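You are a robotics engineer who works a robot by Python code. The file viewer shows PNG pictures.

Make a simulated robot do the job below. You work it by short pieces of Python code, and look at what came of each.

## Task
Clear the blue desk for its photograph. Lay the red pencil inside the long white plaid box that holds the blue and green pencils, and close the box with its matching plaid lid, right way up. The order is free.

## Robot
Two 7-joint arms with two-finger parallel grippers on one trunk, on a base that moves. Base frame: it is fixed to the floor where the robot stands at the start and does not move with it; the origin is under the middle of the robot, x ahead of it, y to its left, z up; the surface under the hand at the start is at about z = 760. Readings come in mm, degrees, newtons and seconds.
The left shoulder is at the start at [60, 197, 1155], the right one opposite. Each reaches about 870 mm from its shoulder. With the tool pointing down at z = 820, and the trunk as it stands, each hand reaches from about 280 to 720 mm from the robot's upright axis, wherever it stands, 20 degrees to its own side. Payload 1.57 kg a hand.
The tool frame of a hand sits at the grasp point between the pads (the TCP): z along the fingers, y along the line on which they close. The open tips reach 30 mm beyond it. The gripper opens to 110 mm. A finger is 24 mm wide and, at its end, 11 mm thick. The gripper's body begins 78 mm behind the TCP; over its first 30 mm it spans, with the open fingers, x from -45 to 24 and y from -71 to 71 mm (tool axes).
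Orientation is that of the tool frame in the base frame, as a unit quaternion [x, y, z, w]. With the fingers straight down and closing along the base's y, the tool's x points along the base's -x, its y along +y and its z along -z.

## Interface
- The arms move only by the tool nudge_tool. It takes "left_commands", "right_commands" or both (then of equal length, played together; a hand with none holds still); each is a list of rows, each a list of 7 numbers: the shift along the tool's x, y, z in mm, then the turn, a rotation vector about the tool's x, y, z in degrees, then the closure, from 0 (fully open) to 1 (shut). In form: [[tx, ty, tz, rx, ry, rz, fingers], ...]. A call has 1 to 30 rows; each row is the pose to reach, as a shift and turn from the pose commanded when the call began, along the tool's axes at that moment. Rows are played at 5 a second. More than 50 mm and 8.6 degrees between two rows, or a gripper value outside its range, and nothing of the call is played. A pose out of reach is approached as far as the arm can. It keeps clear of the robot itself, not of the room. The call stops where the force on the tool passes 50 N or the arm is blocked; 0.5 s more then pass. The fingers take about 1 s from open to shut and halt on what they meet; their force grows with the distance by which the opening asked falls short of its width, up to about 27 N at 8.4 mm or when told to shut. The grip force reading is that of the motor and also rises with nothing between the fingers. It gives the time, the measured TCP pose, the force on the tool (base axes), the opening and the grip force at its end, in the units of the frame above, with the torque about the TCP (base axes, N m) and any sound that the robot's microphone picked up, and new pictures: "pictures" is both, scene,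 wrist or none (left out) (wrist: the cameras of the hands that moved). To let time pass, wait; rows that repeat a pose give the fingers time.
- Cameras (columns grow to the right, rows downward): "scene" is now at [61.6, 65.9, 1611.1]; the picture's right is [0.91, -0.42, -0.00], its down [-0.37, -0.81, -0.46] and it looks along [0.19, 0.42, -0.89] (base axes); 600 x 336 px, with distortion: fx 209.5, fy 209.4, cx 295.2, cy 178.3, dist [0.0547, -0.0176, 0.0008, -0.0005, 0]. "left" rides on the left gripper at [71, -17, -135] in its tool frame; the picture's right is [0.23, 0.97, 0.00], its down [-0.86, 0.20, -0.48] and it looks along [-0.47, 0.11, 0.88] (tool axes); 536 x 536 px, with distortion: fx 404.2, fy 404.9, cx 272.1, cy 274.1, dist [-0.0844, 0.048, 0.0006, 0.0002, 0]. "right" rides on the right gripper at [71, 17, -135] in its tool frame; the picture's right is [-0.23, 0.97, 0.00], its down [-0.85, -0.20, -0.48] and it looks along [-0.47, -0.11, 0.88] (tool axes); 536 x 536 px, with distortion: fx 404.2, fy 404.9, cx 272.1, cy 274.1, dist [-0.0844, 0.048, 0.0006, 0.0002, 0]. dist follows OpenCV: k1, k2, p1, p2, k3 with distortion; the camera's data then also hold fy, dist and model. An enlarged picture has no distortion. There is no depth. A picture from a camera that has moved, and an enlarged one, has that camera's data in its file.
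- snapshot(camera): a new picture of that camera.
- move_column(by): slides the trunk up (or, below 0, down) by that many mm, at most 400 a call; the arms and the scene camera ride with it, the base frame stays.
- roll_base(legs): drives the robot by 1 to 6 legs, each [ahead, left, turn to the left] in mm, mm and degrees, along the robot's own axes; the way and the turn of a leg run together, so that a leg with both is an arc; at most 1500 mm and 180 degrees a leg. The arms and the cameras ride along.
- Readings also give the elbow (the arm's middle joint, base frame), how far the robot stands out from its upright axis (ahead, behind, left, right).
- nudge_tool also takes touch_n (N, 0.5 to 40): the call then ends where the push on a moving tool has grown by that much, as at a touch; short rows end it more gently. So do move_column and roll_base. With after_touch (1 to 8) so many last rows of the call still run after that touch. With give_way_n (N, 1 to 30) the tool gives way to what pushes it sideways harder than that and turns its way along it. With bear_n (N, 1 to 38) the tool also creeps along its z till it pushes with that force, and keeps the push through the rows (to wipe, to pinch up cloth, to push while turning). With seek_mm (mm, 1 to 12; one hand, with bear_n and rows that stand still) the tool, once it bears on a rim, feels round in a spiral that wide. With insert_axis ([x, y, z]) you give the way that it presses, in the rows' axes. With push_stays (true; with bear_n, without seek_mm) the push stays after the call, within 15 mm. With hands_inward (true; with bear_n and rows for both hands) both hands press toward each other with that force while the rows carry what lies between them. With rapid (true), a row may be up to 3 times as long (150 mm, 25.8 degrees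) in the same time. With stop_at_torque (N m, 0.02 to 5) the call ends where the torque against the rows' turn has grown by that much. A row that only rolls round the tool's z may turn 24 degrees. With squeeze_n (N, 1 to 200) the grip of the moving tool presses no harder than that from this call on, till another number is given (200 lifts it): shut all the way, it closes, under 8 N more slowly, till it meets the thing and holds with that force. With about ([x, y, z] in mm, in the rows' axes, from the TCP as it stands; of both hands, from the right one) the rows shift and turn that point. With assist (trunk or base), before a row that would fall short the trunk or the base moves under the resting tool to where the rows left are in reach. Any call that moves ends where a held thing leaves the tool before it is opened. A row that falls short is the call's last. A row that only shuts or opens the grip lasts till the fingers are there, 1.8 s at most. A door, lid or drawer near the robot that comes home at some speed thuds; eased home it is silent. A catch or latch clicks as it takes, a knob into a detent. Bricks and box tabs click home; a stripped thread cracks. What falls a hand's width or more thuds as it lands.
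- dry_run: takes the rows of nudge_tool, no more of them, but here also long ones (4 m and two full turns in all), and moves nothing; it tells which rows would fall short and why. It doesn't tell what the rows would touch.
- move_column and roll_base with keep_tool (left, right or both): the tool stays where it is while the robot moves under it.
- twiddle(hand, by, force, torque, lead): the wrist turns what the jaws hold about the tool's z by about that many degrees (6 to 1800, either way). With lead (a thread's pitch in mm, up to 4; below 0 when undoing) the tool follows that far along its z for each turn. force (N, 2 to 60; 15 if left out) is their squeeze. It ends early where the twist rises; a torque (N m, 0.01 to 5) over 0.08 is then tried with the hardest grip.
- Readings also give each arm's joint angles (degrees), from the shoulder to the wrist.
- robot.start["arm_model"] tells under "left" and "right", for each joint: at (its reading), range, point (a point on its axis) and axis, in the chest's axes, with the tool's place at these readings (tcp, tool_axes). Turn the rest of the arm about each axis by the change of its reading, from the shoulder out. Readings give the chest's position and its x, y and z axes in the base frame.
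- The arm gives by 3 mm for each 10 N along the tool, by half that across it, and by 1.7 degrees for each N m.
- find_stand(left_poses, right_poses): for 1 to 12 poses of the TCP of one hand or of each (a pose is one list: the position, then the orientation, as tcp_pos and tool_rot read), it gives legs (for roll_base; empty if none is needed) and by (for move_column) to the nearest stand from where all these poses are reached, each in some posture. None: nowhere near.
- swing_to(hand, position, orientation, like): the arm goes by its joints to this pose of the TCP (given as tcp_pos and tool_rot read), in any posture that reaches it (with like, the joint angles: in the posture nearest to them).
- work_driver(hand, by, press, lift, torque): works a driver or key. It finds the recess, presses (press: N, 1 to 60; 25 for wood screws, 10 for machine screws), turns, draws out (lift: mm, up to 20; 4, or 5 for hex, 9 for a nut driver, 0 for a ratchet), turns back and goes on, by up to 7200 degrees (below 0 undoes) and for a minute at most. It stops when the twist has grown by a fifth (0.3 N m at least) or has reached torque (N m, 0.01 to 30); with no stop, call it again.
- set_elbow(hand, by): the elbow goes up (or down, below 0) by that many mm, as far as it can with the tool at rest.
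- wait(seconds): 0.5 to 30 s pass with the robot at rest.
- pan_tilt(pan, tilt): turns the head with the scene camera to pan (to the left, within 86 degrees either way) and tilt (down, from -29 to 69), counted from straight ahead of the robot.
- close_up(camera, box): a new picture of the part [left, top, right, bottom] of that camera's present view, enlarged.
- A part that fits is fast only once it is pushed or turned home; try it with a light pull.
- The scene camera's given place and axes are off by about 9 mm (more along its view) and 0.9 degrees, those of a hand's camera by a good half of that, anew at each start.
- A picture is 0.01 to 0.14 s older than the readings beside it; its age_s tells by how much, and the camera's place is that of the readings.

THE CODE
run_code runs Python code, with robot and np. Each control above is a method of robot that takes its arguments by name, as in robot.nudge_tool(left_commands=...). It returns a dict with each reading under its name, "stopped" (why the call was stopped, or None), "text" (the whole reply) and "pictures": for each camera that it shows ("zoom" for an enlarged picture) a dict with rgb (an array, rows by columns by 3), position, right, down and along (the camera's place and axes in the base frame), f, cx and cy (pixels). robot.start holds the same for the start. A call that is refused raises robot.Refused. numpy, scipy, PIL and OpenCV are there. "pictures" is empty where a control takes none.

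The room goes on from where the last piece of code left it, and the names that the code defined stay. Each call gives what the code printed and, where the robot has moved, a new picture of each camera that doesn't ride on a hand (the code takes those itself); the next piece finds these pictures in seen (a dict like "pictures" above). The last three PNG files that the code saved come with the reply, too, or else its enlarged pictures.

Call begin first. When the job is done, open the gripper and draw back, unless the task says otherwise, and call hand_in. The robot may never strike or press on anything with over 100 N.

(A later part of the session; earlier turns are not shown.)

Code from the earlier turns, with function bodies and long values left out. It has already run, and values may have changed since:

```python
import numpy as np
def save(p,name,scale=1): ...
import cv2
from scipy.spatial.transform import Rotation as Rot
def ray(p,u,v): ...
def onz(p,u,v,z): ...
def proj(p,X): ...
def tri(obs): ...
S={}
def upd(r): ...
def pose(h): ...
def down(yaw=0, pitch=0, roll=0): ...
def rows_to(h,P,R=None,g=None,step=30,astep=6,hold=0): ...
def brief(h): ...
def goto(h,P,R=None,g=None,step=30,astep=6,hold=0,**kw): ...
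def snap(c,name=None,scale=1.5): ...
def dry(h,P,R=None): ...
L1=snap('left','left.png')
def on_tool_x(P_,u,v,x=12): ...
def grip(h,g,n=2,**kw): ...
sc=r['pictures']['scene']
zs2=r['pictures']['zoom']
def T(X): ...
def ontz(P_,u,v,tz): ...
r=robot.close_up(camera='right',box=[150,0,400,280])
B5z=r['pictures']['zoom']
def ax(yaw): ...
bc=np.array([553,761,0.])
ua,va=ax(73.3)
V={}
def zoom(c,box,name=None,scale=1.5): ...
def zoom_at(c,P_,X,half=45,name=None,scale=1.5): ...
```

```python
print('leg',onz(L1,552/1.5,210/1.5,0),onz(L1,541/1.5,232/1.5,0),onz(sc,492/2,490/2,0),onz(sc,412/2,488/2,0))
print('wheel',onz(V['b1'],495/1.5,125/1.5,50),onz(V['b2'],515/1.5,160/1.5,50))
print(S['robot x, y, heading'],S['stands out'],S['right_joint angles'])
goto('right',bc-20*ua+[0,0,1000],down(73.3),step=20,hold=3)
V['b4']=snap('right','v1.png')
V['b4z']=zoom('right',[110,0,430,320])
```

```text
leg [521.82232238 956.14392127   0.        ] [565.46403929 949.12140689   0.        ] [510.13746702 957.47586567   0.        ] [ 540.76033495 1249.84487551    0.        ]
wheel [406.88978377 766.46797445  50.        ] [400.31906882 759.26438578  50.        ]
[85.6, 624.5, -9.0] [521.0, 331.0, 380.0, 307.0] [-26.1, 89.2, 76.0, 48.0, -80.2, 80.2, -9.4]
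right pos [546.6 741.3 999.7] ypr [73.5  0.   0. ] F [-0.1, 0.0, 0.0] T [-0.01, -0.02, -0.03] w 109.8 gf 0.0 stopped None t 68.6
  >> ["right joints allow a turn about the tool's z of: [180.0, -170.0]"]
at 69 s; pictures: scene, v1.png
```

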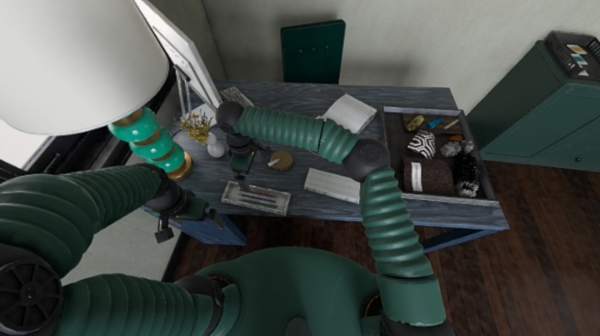

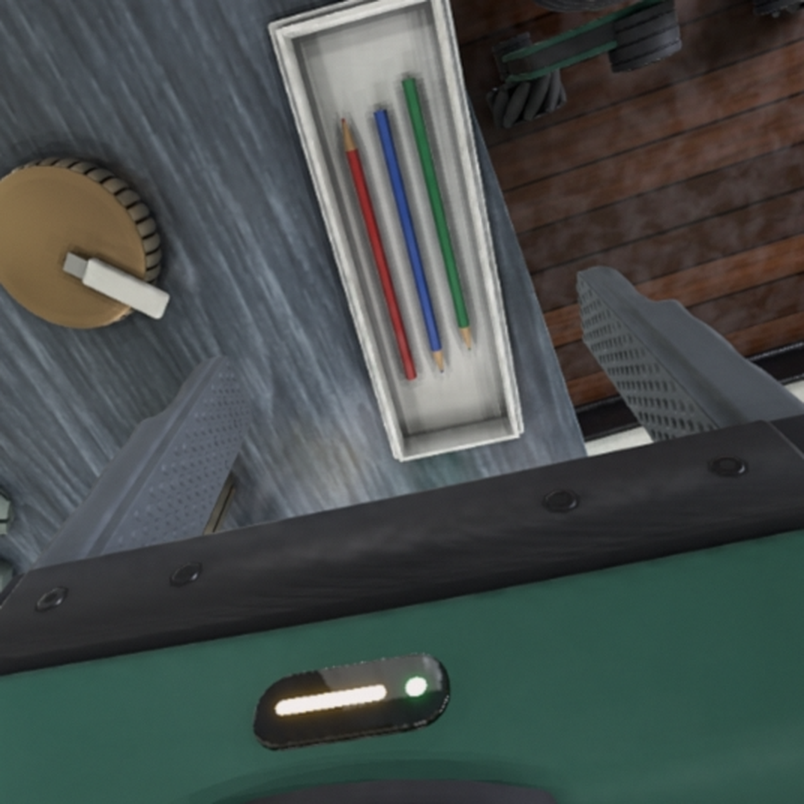

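```python
goto('right',[520,560,1000],down(73.3),step=25)
r=upd(robot.roll_base(legs=[[-10,80,0]])); print(S['robot x, y, heading'],S['stopped'],S['right_joint angles'],S['right_elbow'])
for nm,uv,z in [('far-left',(656,166),788),('far-right',(1106,237),788),('near-right',(1086,373),788),('near-left',(629,254),788),('foot nr',(1071,392),760)]:
    print(nm,onz(zs2,uv[0]/2,uv[1]/2,z).round(1))
```

```text
right pos [520.4 560.4 998.4] ypr [73.  -0.3 -0. ] F [0.3, 0.4, -0.2] T [0.04, 0.03, 0.0] w 109.8 gf 0.0 stopped None t 70.8
  >> ["right joints allow a turn about the tool's z of: [220.0, -170.0]"]
[87.5, 709.0, -9.2] None [25.6, 71.9, 90.7, 104.4, -72.6, 85.9, -3.9] [379.4, 366.1, 1254.7]
far-left [644.2 524.9 788. ]
far-right [573.4 248.1 788. ]
near-right [484.6 282.1 788. ]
near-left [582.8 548.  788. ]
foot nr [483. 283. 760.]
at 73 s; pictures: scene
```

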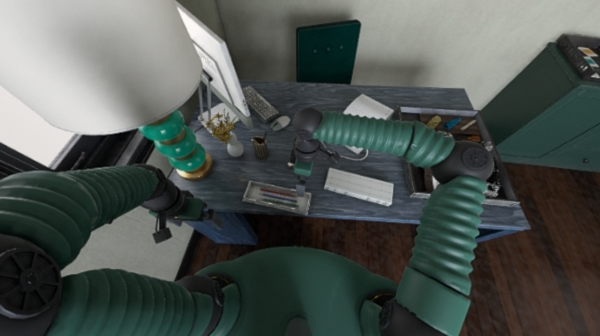

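```python
r=upd(robot.set_elbow(hand='right',by=120)); print(S['right_joint angles'],S['right_elbow'])
lc=np.array([578.3,398.5,0]); ul,vl=ax(69.7)
goto('right',lc-40*ul+[0,0,1000],down(69.7),step=20,hold=3)
V['l1']=snap('right','v1.png'); V['l1z']=zoom('right',[110,0,430,320])
goto('right',lc-100*ul+[0,0,860],down(69.7),step=20,hold=3)
V['l2']=snap('right','v2.png'); V['l2z']=zoom('right',[130,20,400,290])
goto('right',lc+110*ul+[0,0,860],down(69.7),step=20,hold=3)
V['l3']=snap('right','v3.png'); V['l3z']=zoom('right',[130,50,400,320])
```

```text
[17.2, 44.3, 63.4, 103.7, -45.3, 61.6, -18.8] [334.2, 433.2, 1367.3]
right pos [ 565.3  359.2 1001.5] ypr [69.9  0.   0. ] F [0.1, -0.4, -0.7] T [-0.01, 0.0, -0.02] w 109.8 gf 0.0 stopped None t 78.3
  >> ["right joints allow a turn about the tool's z of: [290.0, -130.0]"]
right pos [541.7 305.6 860.6] ypr [69.4 -0.1 -0.2] F [-0.2, -0.5, 0.5] T [-0.01, 0.02, -0.01] w 109.8 gf 0.0 stopped None t 80.5
  >> ["right joints allow a turn about the tool's z of: [310.0, -120.0]"]
right pos [617.5 502.5 858.2] ypr [70.   0.1  0.2] F [-0.1, -0.1, -0.5] T [0.0, 0.02, 0.02] w 109.8 gf 0.0 stopped None t 84.3
  >> ["right joints allow a turn about the tool's z of: [260.0, -140.0]"]
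at 84 s; pictures: scene, v1.png, v2.png, v3.png
```

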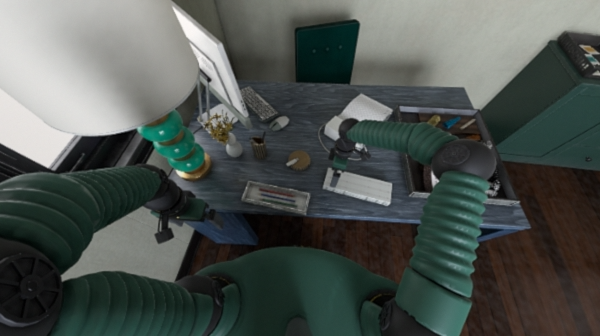

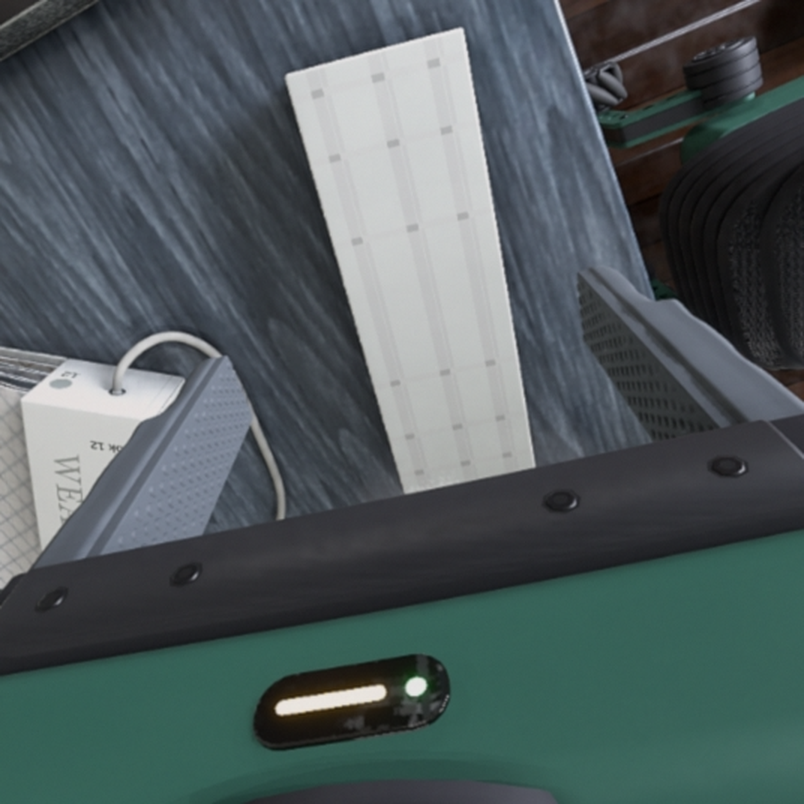

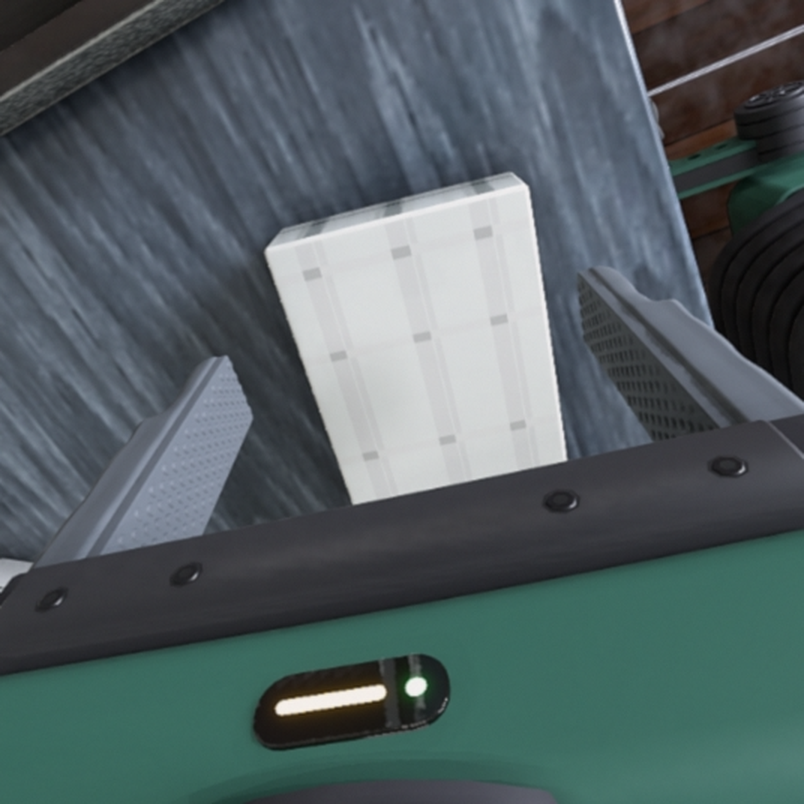

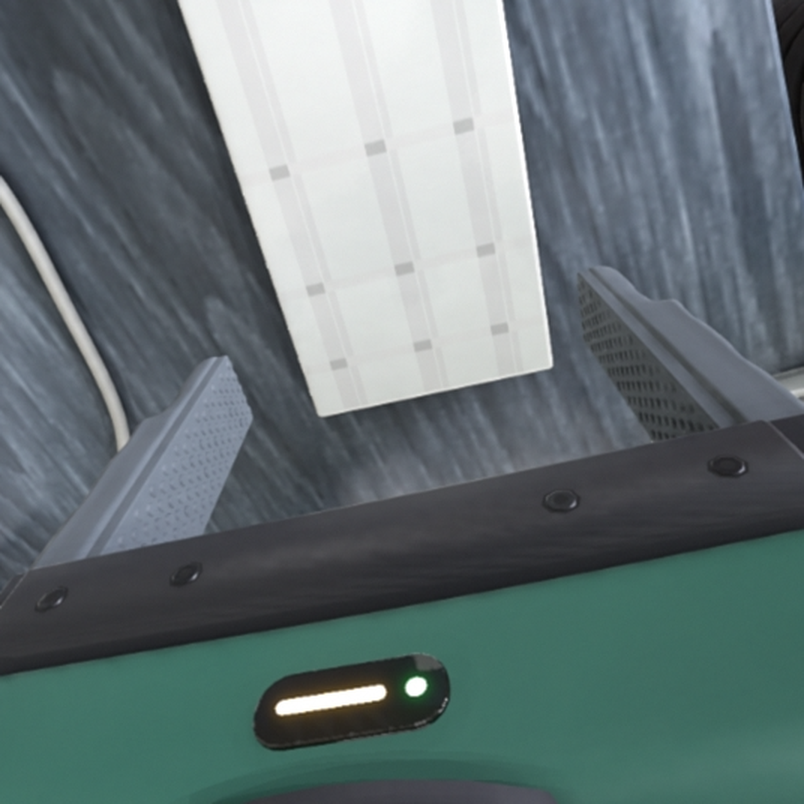

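```python
goto('right',[540,420,930],down(25),step=20,hold=3)
V['c1']=snap('right')
goto('right',[500,430,900],down(-20),step=20,hold=3)
V['c2']=snap('right','v1.png'); V['c2z']=zoom('right',[100,80,440,330])
goto('right',[500,600,920],down(-20),step=20,hold=3)
V['c3']=snap('right','v2.png')
goto('right',[500,760,920],down(-17),step=20,hold=3)
V['c4']=snap('right','v3.png'); V['c4z']=zoom('right',[60,60,480,330])
```

```text
right pos [539.  420.2 930. ] ypr [24.8  0.1 -0.1] F [-0.3, -0.7, 0.0] T [0.02, -0.01, 0.01] w 109.8 gf 0.0 stopped None t 86.6
  >> ["right joints allow a turn about the tool's z of: [240.0, -180.0]"]
right pos [500.7 429.9 899.1] ypr [-19.9  -0.1   0. ] F [0.7, -0.2, 0.1] T [-0.02, 0.0, 0.0] w 109.8 gf 0.0 stopped None t 88.9
  >> ["right joints allow a turn about the tool's z of: [200.0, -230.0]"]
right pos [501.3 598.6 921.8] ypr [-19.9  -0.1  -0.1] F [-0.2, 0.3, -0.6] T [-0.03, 0.0, 0.0] w 109.8 gf 0.1 stopped None t 91.4
  >> ["right joints allow a turn about the tool's z of: [140.0, -260.0]"]
right pos [499.9 761.5 922.1] ypr [-17.1   0.3   0.3] F [-0.1, 0.2, 0.3] T [0.01, 0.04, 0.0] w 109.8 gf 0.0 stopped None t 93.9
  >> ["right joints allow a turn about the tool's z of: [80.0, -270.0]"]
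at 94 s; pictures: scene, v1.png, v2.png, v3.png
```

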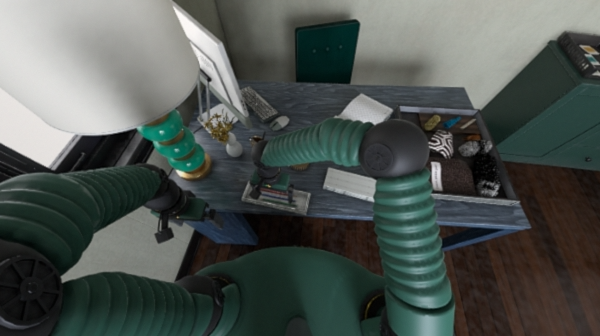

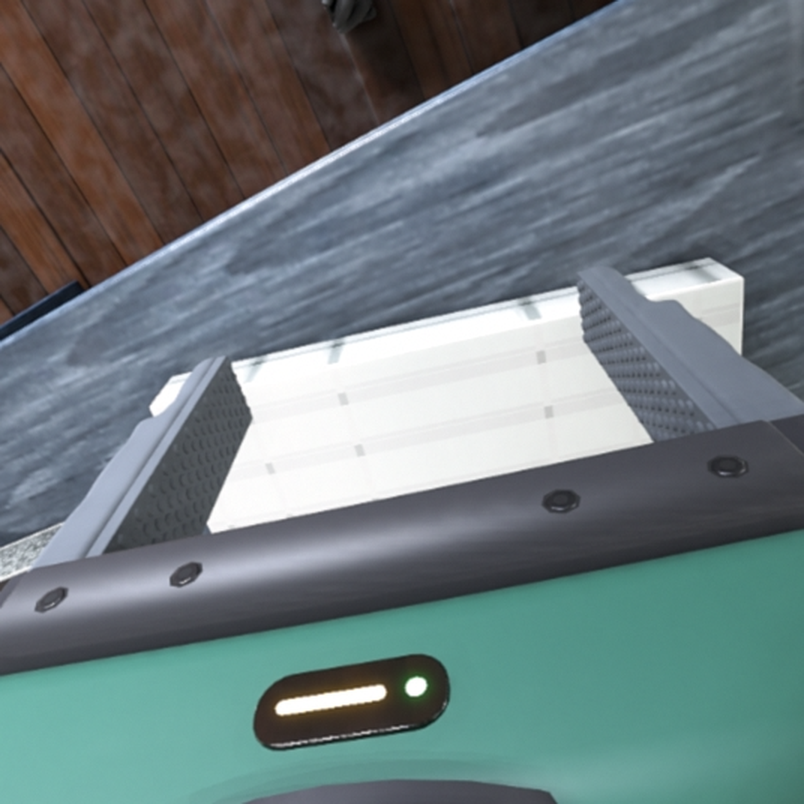

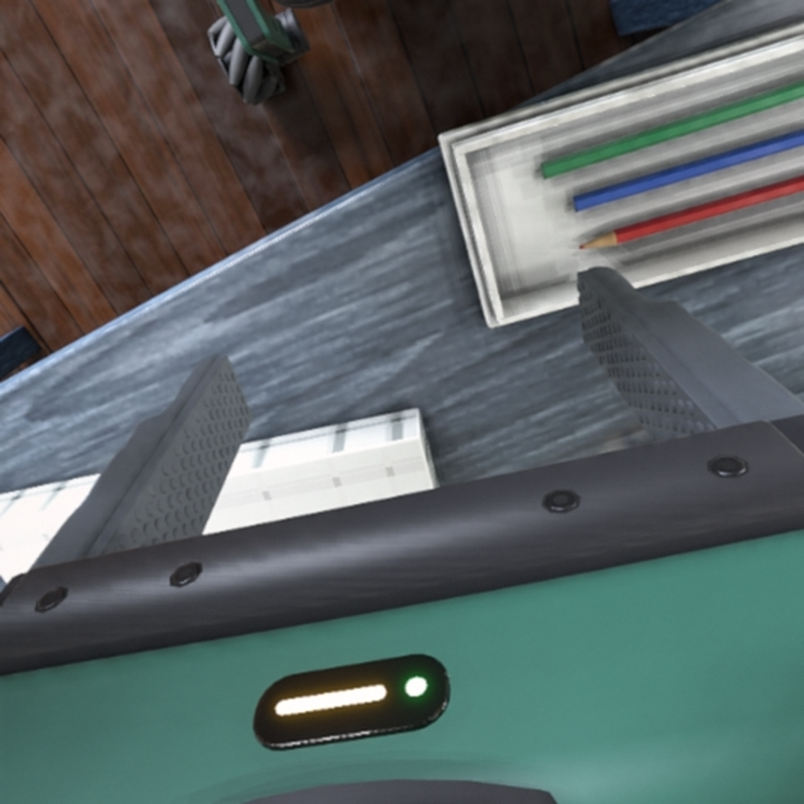

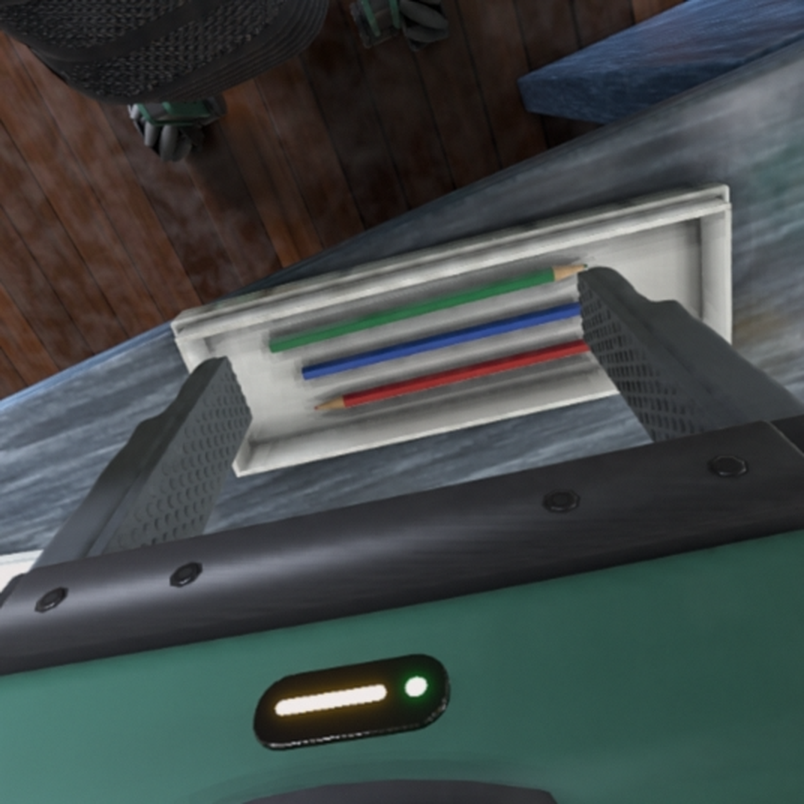

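```python
from scipy.optimize import least_squares
def corr(p,x):
    M=np.stack([p['right'],p['down'],p['along']],1).astype(float)
    U,_,Vt=np.linalg.svd(M); M=U@Vt
    M2=M@Rot.from_rotvec(np.radians(x[3:6])).as_matrix()
    q=dict(p); q['position']=np.array(p['position'])+M@x[:3]; q['right'],q['down'],q['along']=M2.T
    return q
def ortho(p,x0,x1,y0,y1,z,s=1.0):
    xs=np.arange(x0,x1,s); ys=np.arange(y0,y1,s)
    X,Y=np.meshgrid(xs,ys,indexing='ij')
    P=np.stack([X.ravel(),Y.ravel(),np.full(X.size,z)],1)
    uv=proj(p,P).astype(np.float32)
    c=(P-p['position'])@p['along']; rr=np.linalg.norm(P-p['position'],axis=1)
    uv[(c/rr)<0.55]=-10
    return uv[:,0].reshape(X.shape),uv[:,1].reshape(X.shape)
gm=np.zeros((536,536),np.uint8)
cv2.fillPoly(gm,[(np.array([(5,5),(799,5),(799,390),(690,285),(600,255),(565,265),(570,345),(630,435),(215,515),(265,420),(235,345),(200,350),(130,415),(20,555),(5,555)])/1.5).astype(np.int32)],255)
x0,x1,y0,y1=400,900,150,1000
XX,YY=np.meshgrid(np.arange(x0,x1,1.),np.arange(y0,y1,1.),indexing='ij')
def rectmask(c,yaw,L,W):
    u,v=ax(yaw); return (np.abs((XX-c[0])*u[0]+(YY-c[1])*u[1])<L/2)&(np.abs((XX-c[0])*v[0]+(YY-c[1])*v[1])<W/2)
desk=(XX>408+(YY-110)*0.125+12)&~rectmask(bc,73.3,320,135)&~rectmask(lc,69.7,325,135)&(YY>215)&(np.hypot(XX-725,YY-640)>80)&~((XX>690)&(YY<560))&~((XX>720)&(YY>740))
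names=['b1','b2','b3','b4','l1','l2','l3','c1','c2','c3','c4']
def orthos(xc):
    O={}
    for n in names:
        p=corr(V[n],xc); mu,mv=ortho(p,x0,x1,y0,y1,760)
        g=cv2.cvtColor(p['rgb'].astype(np.uint8),cv2.COLOR_RGB2GRAY).astype(np.float32)
        o=np.log(cv2.remap(g,mu,mv,cv2.INTER_CUBIC).clip(1,255)+5); m=(cv2.remap(gm,mu,mv,cv2.INTER_NEAREST)>0)&desk
        mf=m.astype(np.float32)
        o=cv2.GaussianBlur(o,(0,0),0.8)-cv2.GaussianBlur(o*mf,(0,0),5)/(cv2.GaussianBlur(mf,(0,0),5)+1e-4)
        O[n]=(o*mf,m,p)
    return O
def matches(O,R=10,h=16,th=0.7):
    out=[]
    er={n:cv2.erode(O[n][1].astype(np.uint8),np.ones((2*h+5,2*h+5),np.uint8))>0 for n in names}
    for i,a in enumerate(names):
        for b in names[i+1:]:
            ok=er[a]&er[b]; ua_=[];ub_=[]
            for r_ in range(h+R,ok.shape[0]-h-R,12):
                for c_ in range(h+R,ok.shape[1]-h-R,12):
                    if not ok[r_,c_]: continue
                    res=cv2.matchTemplate(O[b][0][r_-h-R:r_+h+R+1,c_-h-R:c_+h+R+1],O[a][0][r_-h:r_+h+1,c_-h:c_+h+1],cv2.TM_CCOEFF_NORMED)
                    k=np.unravel_index(res.argmax(),res.shape)
                    if res[k]<th or min(k)==0 or max(k)==2*R: continue
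                    w=res[k[0]-1:k[0]+2,k[1]-1:k[1]+2]
                    gr=np.array([w[2,1]-w[0,1],w[1,2]-w[1,0]])/2
                    H=np.array([[w[2,1]+w[0,1]-2*w[1,1],(w[2,2]+w[0,0]-w[0,2]-w[2,0])/4],[0,w[1,2]+w[1,0]-2*w[1,1]]]);H[1,0]=H[0,1]
                    if np.linalg.det(H)<=0: continue
                    d=-np.linalg.solve(H,gr)
                    if np.abs(d).max()>1.5: continue
                    ua_.append([x0+r_,y0+c_,760]); ub_.append([x0+r_+k[0]-R+d[0],y0+c_+k[1]-R+d[1],760])
            if len(ua_)>=4: out.append((a,b,proj(O[a][2],ua_),proj(O[b][2],ub_)))
    return out
def normpts(p,uv):
    K=np.array([[p['f'],0,p['cx']],[0,p.get('fy',p['f']),p['cy']],[0,0,1.]])
    d=p.get('dist',None); d=np.zeros(5) if d is None else np.array(d,float)
    n=cv2.undistortPointsIter(np.array(uv,float).reshape(-1,1,2),K,d,None,None,(3,50,1e-9))[:,0]
    return np.c_[n,np.ones(len(n))]
def onzN(p,n,z):
    r=n@np.stack([p['right'],p['down'],p['along']]); return p['position']+r*((z-p['position'][2])/r[:,2])[:,None]
xc=np.zeros(6)
for it in range(2):
    O=orthos(xc); Ms=matches(O,R=10 if it==0 else 5)
    MN=[(a,b,normpts(V[a],u1),normpts(V[b],u2)) for a,b,u1,u2 in Ms]
    def res(x,per=False):
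        C={n:corr(V[n],x) for n in names}
        e=[(onzN(C[a],n1,760)-onzN(C[b],n2,760))[:,:2] for a,b,n1,n2 in MN]
        if per: return e
        return np.concatenate([(k*min(1,np.sqrt(20/len(k)))).ravel() for k in e]+[x[:3]/5*.5,x[3:]/0.5*.5])
    s=least_squares(res,xc,loss='soft_l1',f_scale=0.5); xc=s.x; print(xc.round(2))
for (a,b,_,_),e,e0 in zip(MN,res(xc,True),res(np.zeros(6),True)): print(a,b,len(e),np.median(e0,0).round(1),np.median(e,0).round(2),e.std(0).round(2))
```

```text
[  0.2    5.19 -11.39  -0.07   0.22   0.73]
[ -0.05   5.3  -11.36  -0.06   0.24   0.77]
b1 b2 8 [4.2 0.4] [ 0.18 -0.09] [0.07 0.07]
b1 b3 9 [ 0.5 -4.1] [-0.49 -0.35] [0.06 0.1 ]
b1 b4 36 [-1.1 -1.1] [-0.31 -0.23] [0.15 0.14]
b1 c3 7 [8.8 2. ] [0.06 1.65] [0.01 0.04]
b2 b4 5 [-5.4 -1.5] [-0.42 -0.25] [0.02 0.08]
b2 c3 8 [4.6 1.7] [-0.09  1.8 ] [0.16 0.03]
b3 b4 14 [-1.8  2.7] [0.13 0.05] [0.02 0.03]
b4 c3 4 [9.9 3.2] [0.26 1.94] [0.02 0.08]
l1 l2 8 [5.7 1.2] [1.02 0.58] [0.04 0.02]
l1 c1 11 [ 5.  -3.1] [1.17 0.08] [0.42 0.41]
l2 c1 7 [-0.7 -4.3] [ 0.17 -0.51] [0.07 0.03]
l3 c1 8 [7.1 2.3] [0.01 0.63] [0.03 0.03]
l3 c2 11 [ 9.6 -2.4] [-0.41 -0.9 ] [0.05 0.11]
l3 c3 6 [ 8.  -8.2] [-0.13  0.16] [0.02 0.05]
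c1 c2 15 [ 2.5 -4.5] [-0.36 -1.31] [0.04 0.11]
c1 c3 8 [  0.9 -10.5] [-0.12 -0.3 ] [0.01 0.03]
c2 c3 20 [-1.8 -6. ] [0.25 1.04] [0.02 0.04]
at 94 s; pictures: none, as the robot has not moved
```

```python
goto('right',[530,720,940],down(30),step=20)
goto('right',bc-100*ua+[0,0,860],down(73.3),step=20,hold=3)
V['d2']=snap('right'); V['d2z']=zoom('right',[165,70,365,200],'v1.png',2)
goto('right',bc+110*ua+[0,0,880],down(73.3),step=20,hold=3)
V['d3']=snap('right'); V['d3z']=zoom('right',[190,170,390,300],'v2.png',2)
goto('right',bc-35*ua+[0,0,1000],down(73.3),step=20,hold=3)
V['d1']=snap('right'); V['d1z']=zoom('right',[110,0,430,320],'v3.png',2)
```

```text
right pos [530.6 721.4 939.6] ypr [30.1 -0.1 -0.4] F [0.5, 0.3, -0.5] T [0.0, -0.03, 0.0] w 109.8 gf 0.1 stopped None t 95.9
  >> ["right joints allow a turn about the tool's z of: [160.0, -210.0]"]
right pos [523.  663.6 858.5] ypr [72.8  0.1  0.4] F [-0.2, 1.1, 0.0] T [0.0, 0.0, -0.03] w 109.8 gf 0.2 stopped None t 98.2
  >> ["right joints allow a turn about the tool's z of: [220.0, -170.0]"]
right pos [584.4 867.3 881.1] ypr [73.3 -0.2 -0.1] F [0.8, 0.7, 1.0] T [0.0, -0.01, -0.03] w 109.8 gf 0.2 stopped None t 101.1
  >> ["right joints allow a turn about the tool's z of: [10.0, -160.0]"]
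right pos [543.4 728.  998.9] ypr [73.3 -0.2 -0.1] F [-0.3, 0.1, 0.5] T [0.02, -0.03, -0.02] w 109.8 gf 0.2 stopped None t 103.8
  >> ["right joints allow a turn about the tool's z of: [210.0, -170.0]"]
at 104 s; pictures: scene, v1.png, v2.png, v3.png
```

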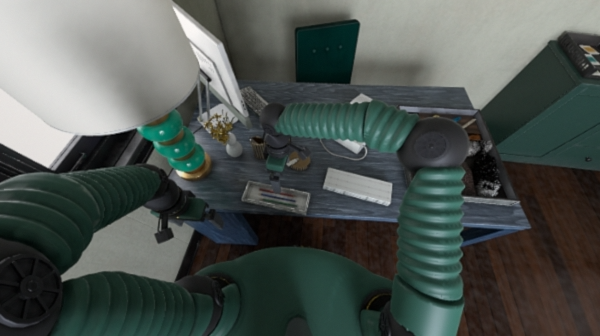

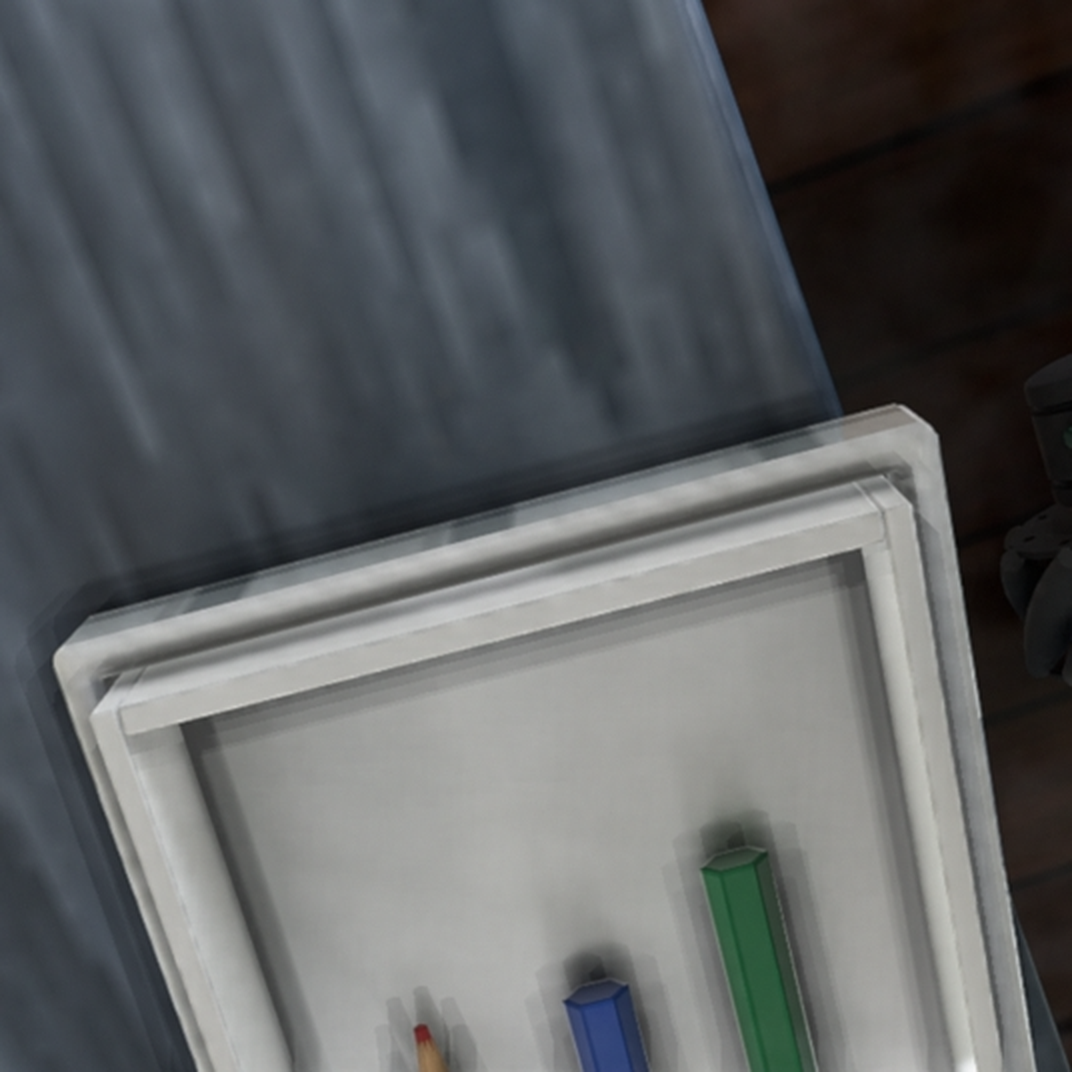

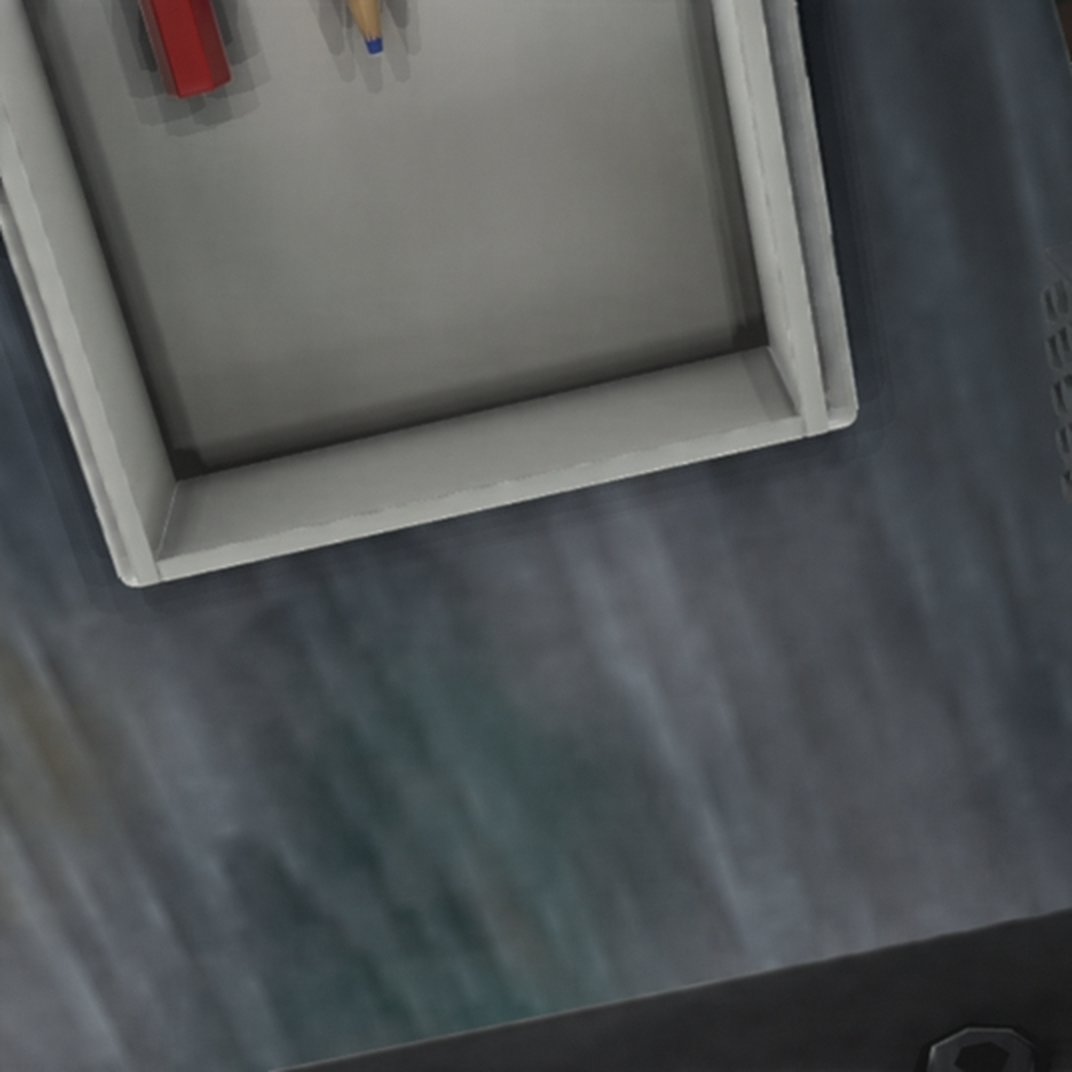

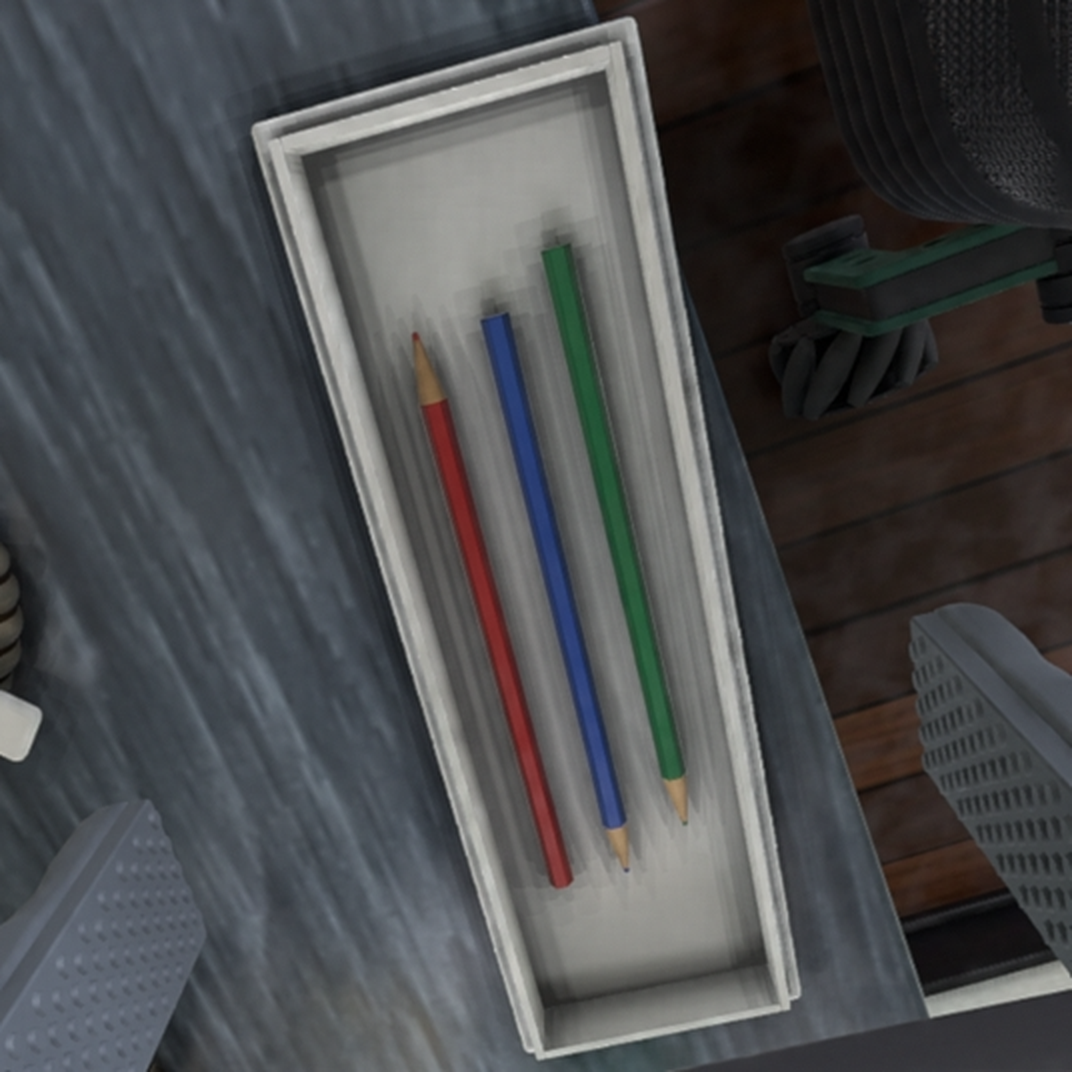

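```python
C=lambda n: corr(V[n],xc)
sg={'fr':(-1,1),'nr':(-1,-1),'fl':(1,1),'nl':(1,-1)}
def corner(q,k,z=None):
    u,v=ax(q[2]); return np.array([q[0],q[1],q[5] if z is None else z])+u*sg[k][0]*q[3]/2+v*sg[k][1]*q[4]/2
def fitrect(obs,q0,zfix=None):
    def f(q):
        e=[]
        for p,k,uv in obs:
            o,d=ray(p,*uv); X=corner(q,k); e+=list(np.cross(X-o,d))
        if zfix is not None: e.append((q[5]-zfix)*10)
        return np.array(e)
    s=least_squares(f,q0); print(s.x.round(2),'res',np.linalg.norm(f(s.x)[:3*len(obs)].reshape(-1,3),axis=1).round(1)); return s.x
h2=lambda u,v:(u/2-.25,v/2-.25)
h15=lambda u,v:(u/1.5-.17,v/1.5-.17)
ob=[(C('d2z'),'fr',h2(91,715)),(C('d2z'),'nr',h2(911,503)),(C('d3z'),'fl',h2(137,587)),(C('d3z'),'nl',h2(828,431)),
    (C('d1z'),'fr',h2(270,142)),(C('d1z'),'nr',h2(621,42)),(C('d1z'),'fl',h2(536,1059)),(C('d1z'),'nl',h2(790,1008))]
qn=fitrect(ob,[553,761,73.3,272,84,787])
ob2=[(C('d2z'),'fr',h2(52,655)),(C('d2z'),'nr',h2(938,432)),(C('d3z'),'nl',h2(859,423)),(C('d1z'),'fr',h2(250,125)),(C('d1z'),'nr',h2(635,16)),(C('d1z'),'nl',h2(802,996)),(C('d1z'),'fl',h2(524,1052))]
qo=fitrect(ob2,[553,761,73.3,282,94,777])
print('foot',onz(C('d2z'),*h2(90,617),760),onz(C('d2z'),*h2(898,403),760),corner(qo,'fr'),corner(qo,'nr'))
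save(V['l2z'],'v1.png',2);save(V['l3z'],'v2.png',2);save(V['l1z'],'v3.png',2)
```

```text
[551.96 762.14  72.98 269.02  84.9  787.95] res [0.6 0.6 1.3 0.6 1.  0.3 0.9 0.9]
[551.61 761.98  73.06 278.12  94.82 776.33] res [0.7 0.7 0.9 0.5 0.3 0.9 0.3]
foot [555.68268736 614.638181   760.        ] [467.18784874 641.49757837 760.        ] [556.44545982 615.14141445 776.32681234] [465.73927436 642.76937385 776.32681234]
at 104 s; pictures: v1.png, v2.png, v3.png
```

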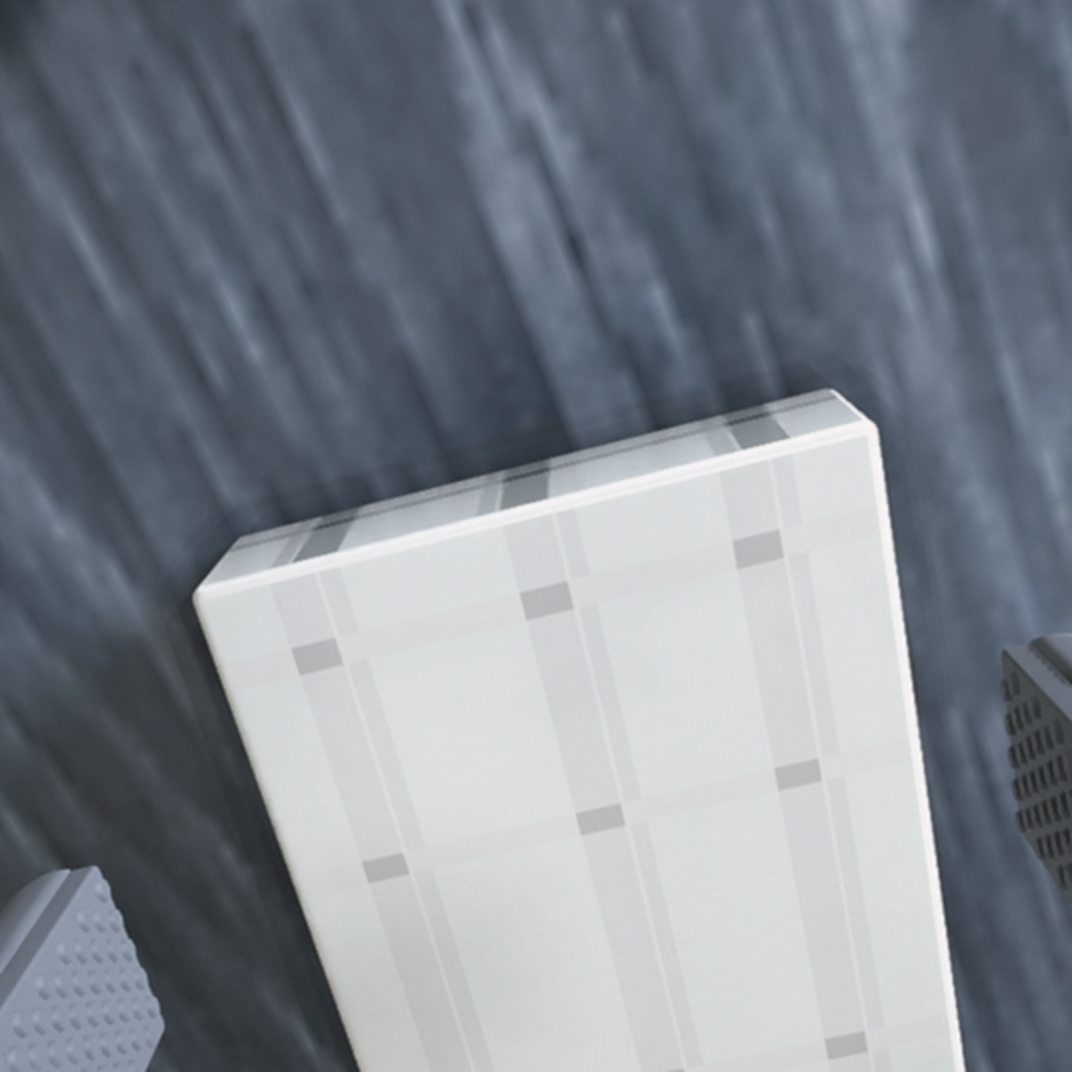

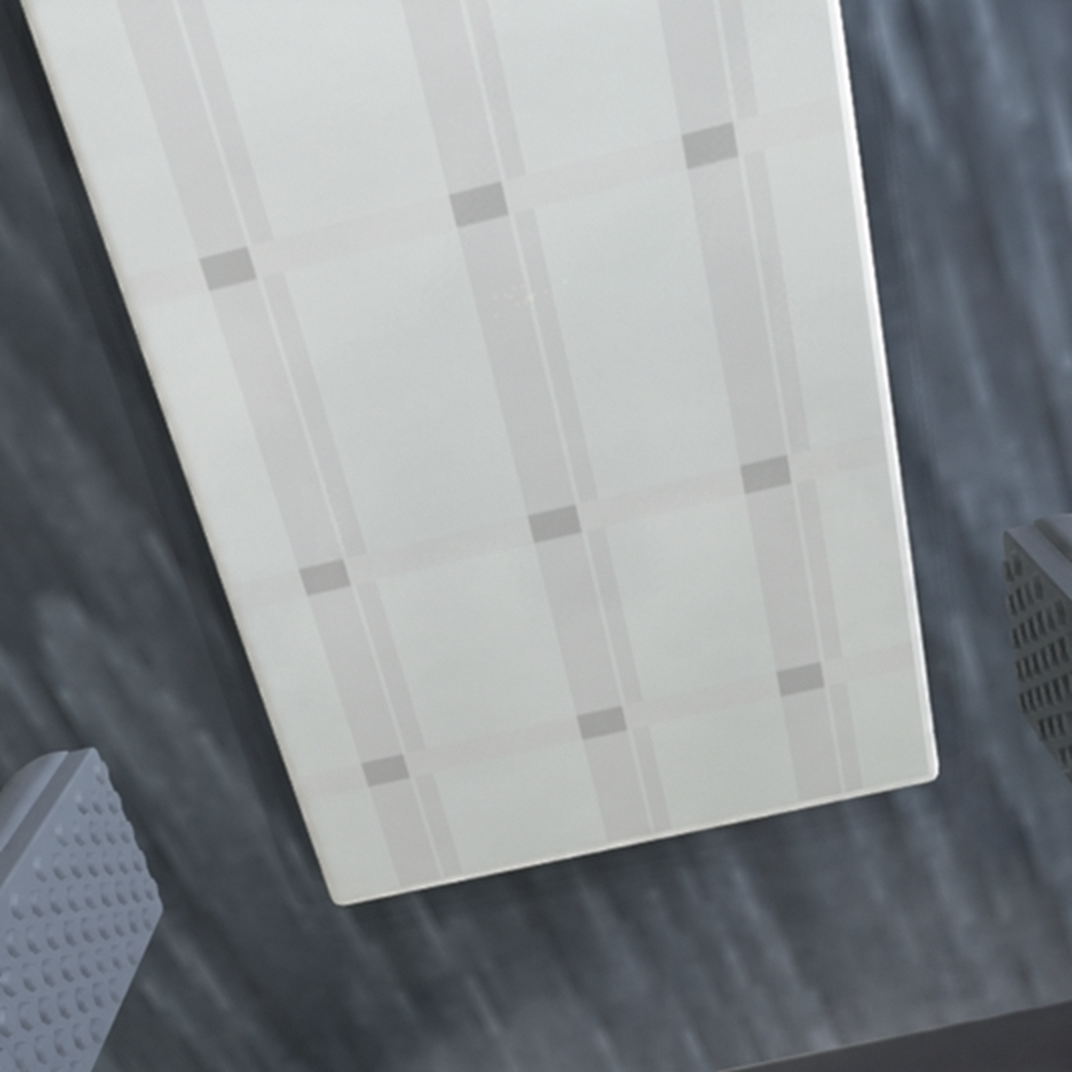

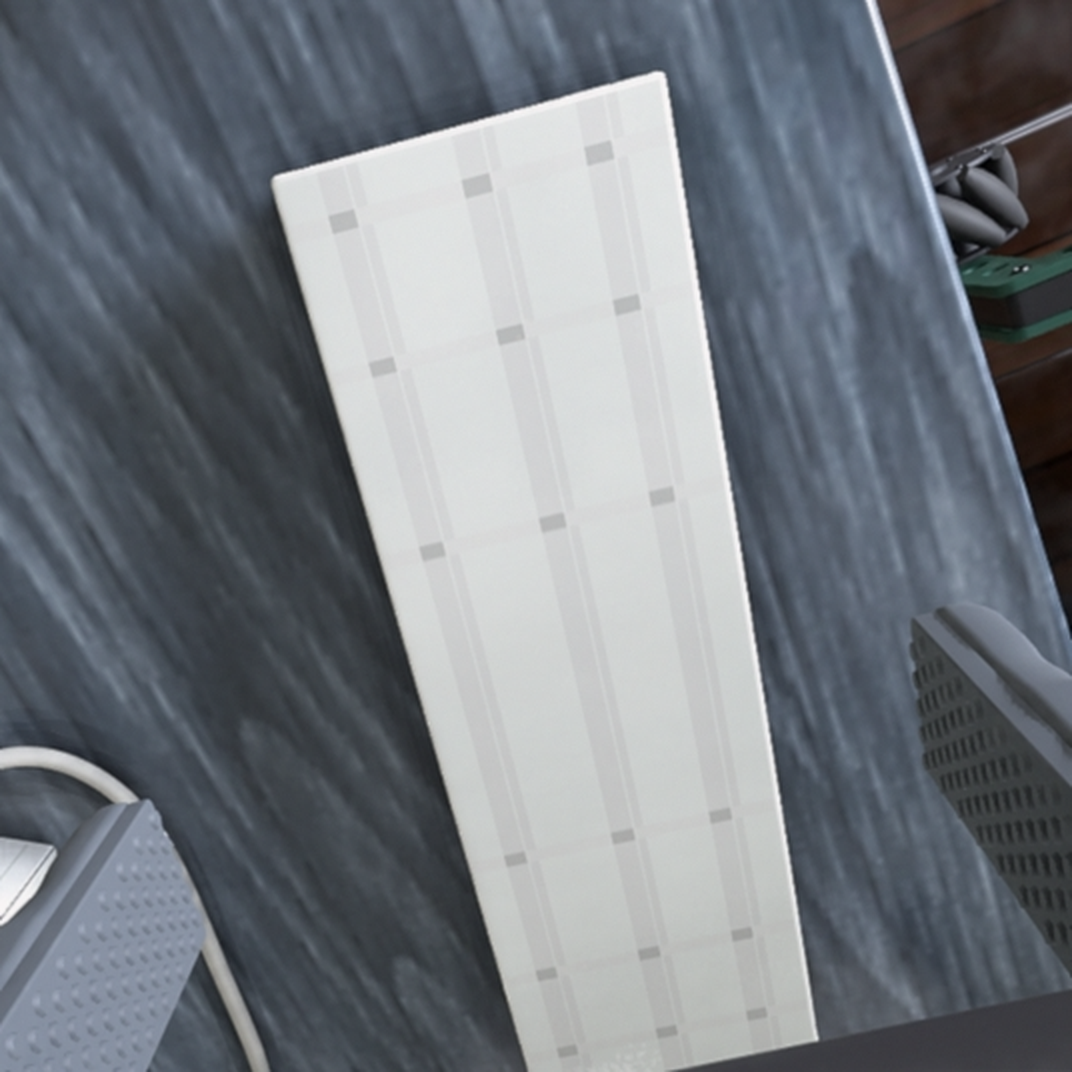

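```python
ob=[(C('l2z'),'fr',h2(191,594)),(C('l2z'),'nr',h2(878,424)),(C('l3z'),'fl',h2(335,908)),(C('l3z'),'nl',h2(940,779)),(C('l1z'),'fr',h2(271,176)),(C('l1z'),'nr',h2(665,69))]
ql=fitrect(ob,[578,398,69.7,282,95,788])
marks={}
for k,o in dict(m1=[('l2z',545,600),('l1z',477,185)],m2=[('l2z',601,819),('l1z',510,334)],m4=[('l3z',478,204),('l1z',623,836)],m5=[('l3z',554,523),('l1z',649,953)],m6=[('l3z',602,722),('l1z',667,1031)]).items():
    X,e=tri([(C(n),*h2(u,v)) for n,u,v in o]); print(k,X.round(1),np.round(e,1))
u_,v_=ax(ql[2])
for k,(n,u,v) in dict(m1=('l2z',545,600),m2=('l2z',601,819),m3=('l1z',553,522),m4=('l3z',478,204),m5=('l3z',554,523),m6=('l3z',602,722)).items():
    X=onz(C(n),*h2(u,v),ql[5])-[ql[0],ql[1],0]; print(k,(X@u_).round(1),(X@v_).round(1))
print('foot',onz(C('l2z'),*h2(240,537),760),onz(C('l2z'),*h2(833,389),760),corner(ql,'fr'),corner(ql,'nr'))
goto('right',[ql[0],ql[1],920],down(ql[2]),step=25)
goto('right',[ql[0],ql[1],840],down(ql[2]),step=15,hold=3)
V['g1']=snap('right','v1.png')
```

```text
[576.57 406.26  69.24 278.41  94.81 792.22] res [0.1 0.3 0.  0.  0.1 0.3]
m1 [532.2 287.8 789.8] [0.1 0.1]
m2 [543.9 319.1 790.6] [0.3 0.3]
m4 [593.  449.6 796.2] [0.1 0.1]
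m5 [607.3 487.4 797.5] [0.1 0.1]
m6 [617.5 514.9 798. ] [0.1 0.1]
m1 -127.1 0.3
m2 -93.7 -0.0
m3 -46.2 0.3
m4 46.6 0.2
m5 88.1 0.1
m6 118.4 0.1
foot [570.03002904 259.1173998  760.        ] [483.21669261 292.39211835 760.        ] [571.55783492 259.2843137  792.22394826] [482.89800582 292.88894695 792.22394826]
right pos [576.  404.8 921.9] ypr [69.5  0.3  0.1] F [-0.2, -0.3, -1.1] T [0.04, 0.01, 0.04] w 109.8 gf 0.0 stopped None t 107.7
  >> ["right joints allow a turn about the tool's z of: [280.0, -130.0]"]
right pos [577.3 407.5 838.8] ypr [69.5 -0.3 -0. ] F [-1.0, -0.3, 0.5] T [-0.03, 0.02, 0.03] w 109.8 gf 0.0 stopped None t 109.7
  >> ["right joints allow a turn about the tool's z of: [290.0, -130.0]"]
at 110 s; pictures: scene, v1.png
```

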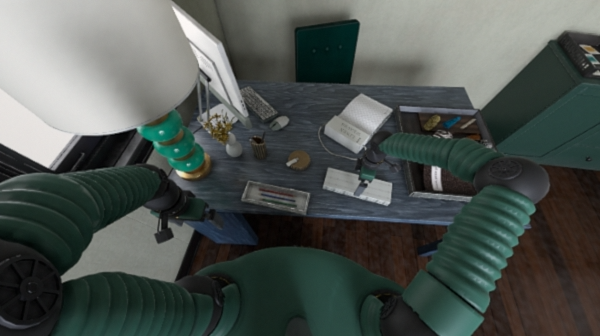

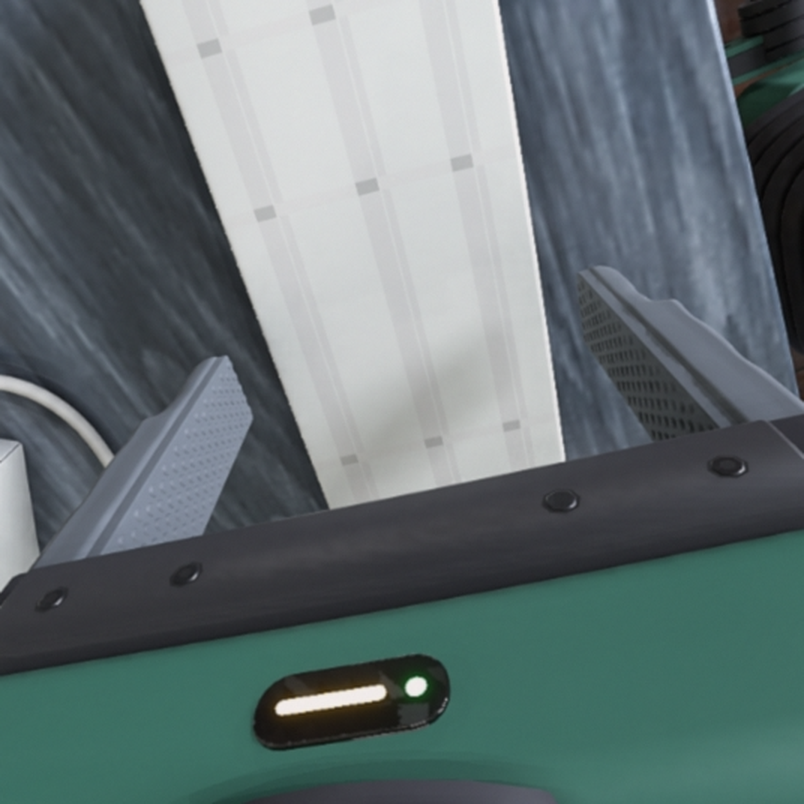

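```python
goto('right',[ql[0],ql[1],797],down(ql[2]),step=4,touch_n=3,hold=3)
V['g2']=snap('right','v1.png')
```

```text
right pos [575.9 405.6 797.2] ypr [69.   0.1  0.1] F [0.2, 1.4, -0.6] T [0.01, 0.0, 0.03] w 109.8 gf 0.0 stopped None t 112.6
  >> ["right joints allow a turn about the tool's z of: [290.0, -130.0]"]
at 113 s; pictures: scene, v1.png
```

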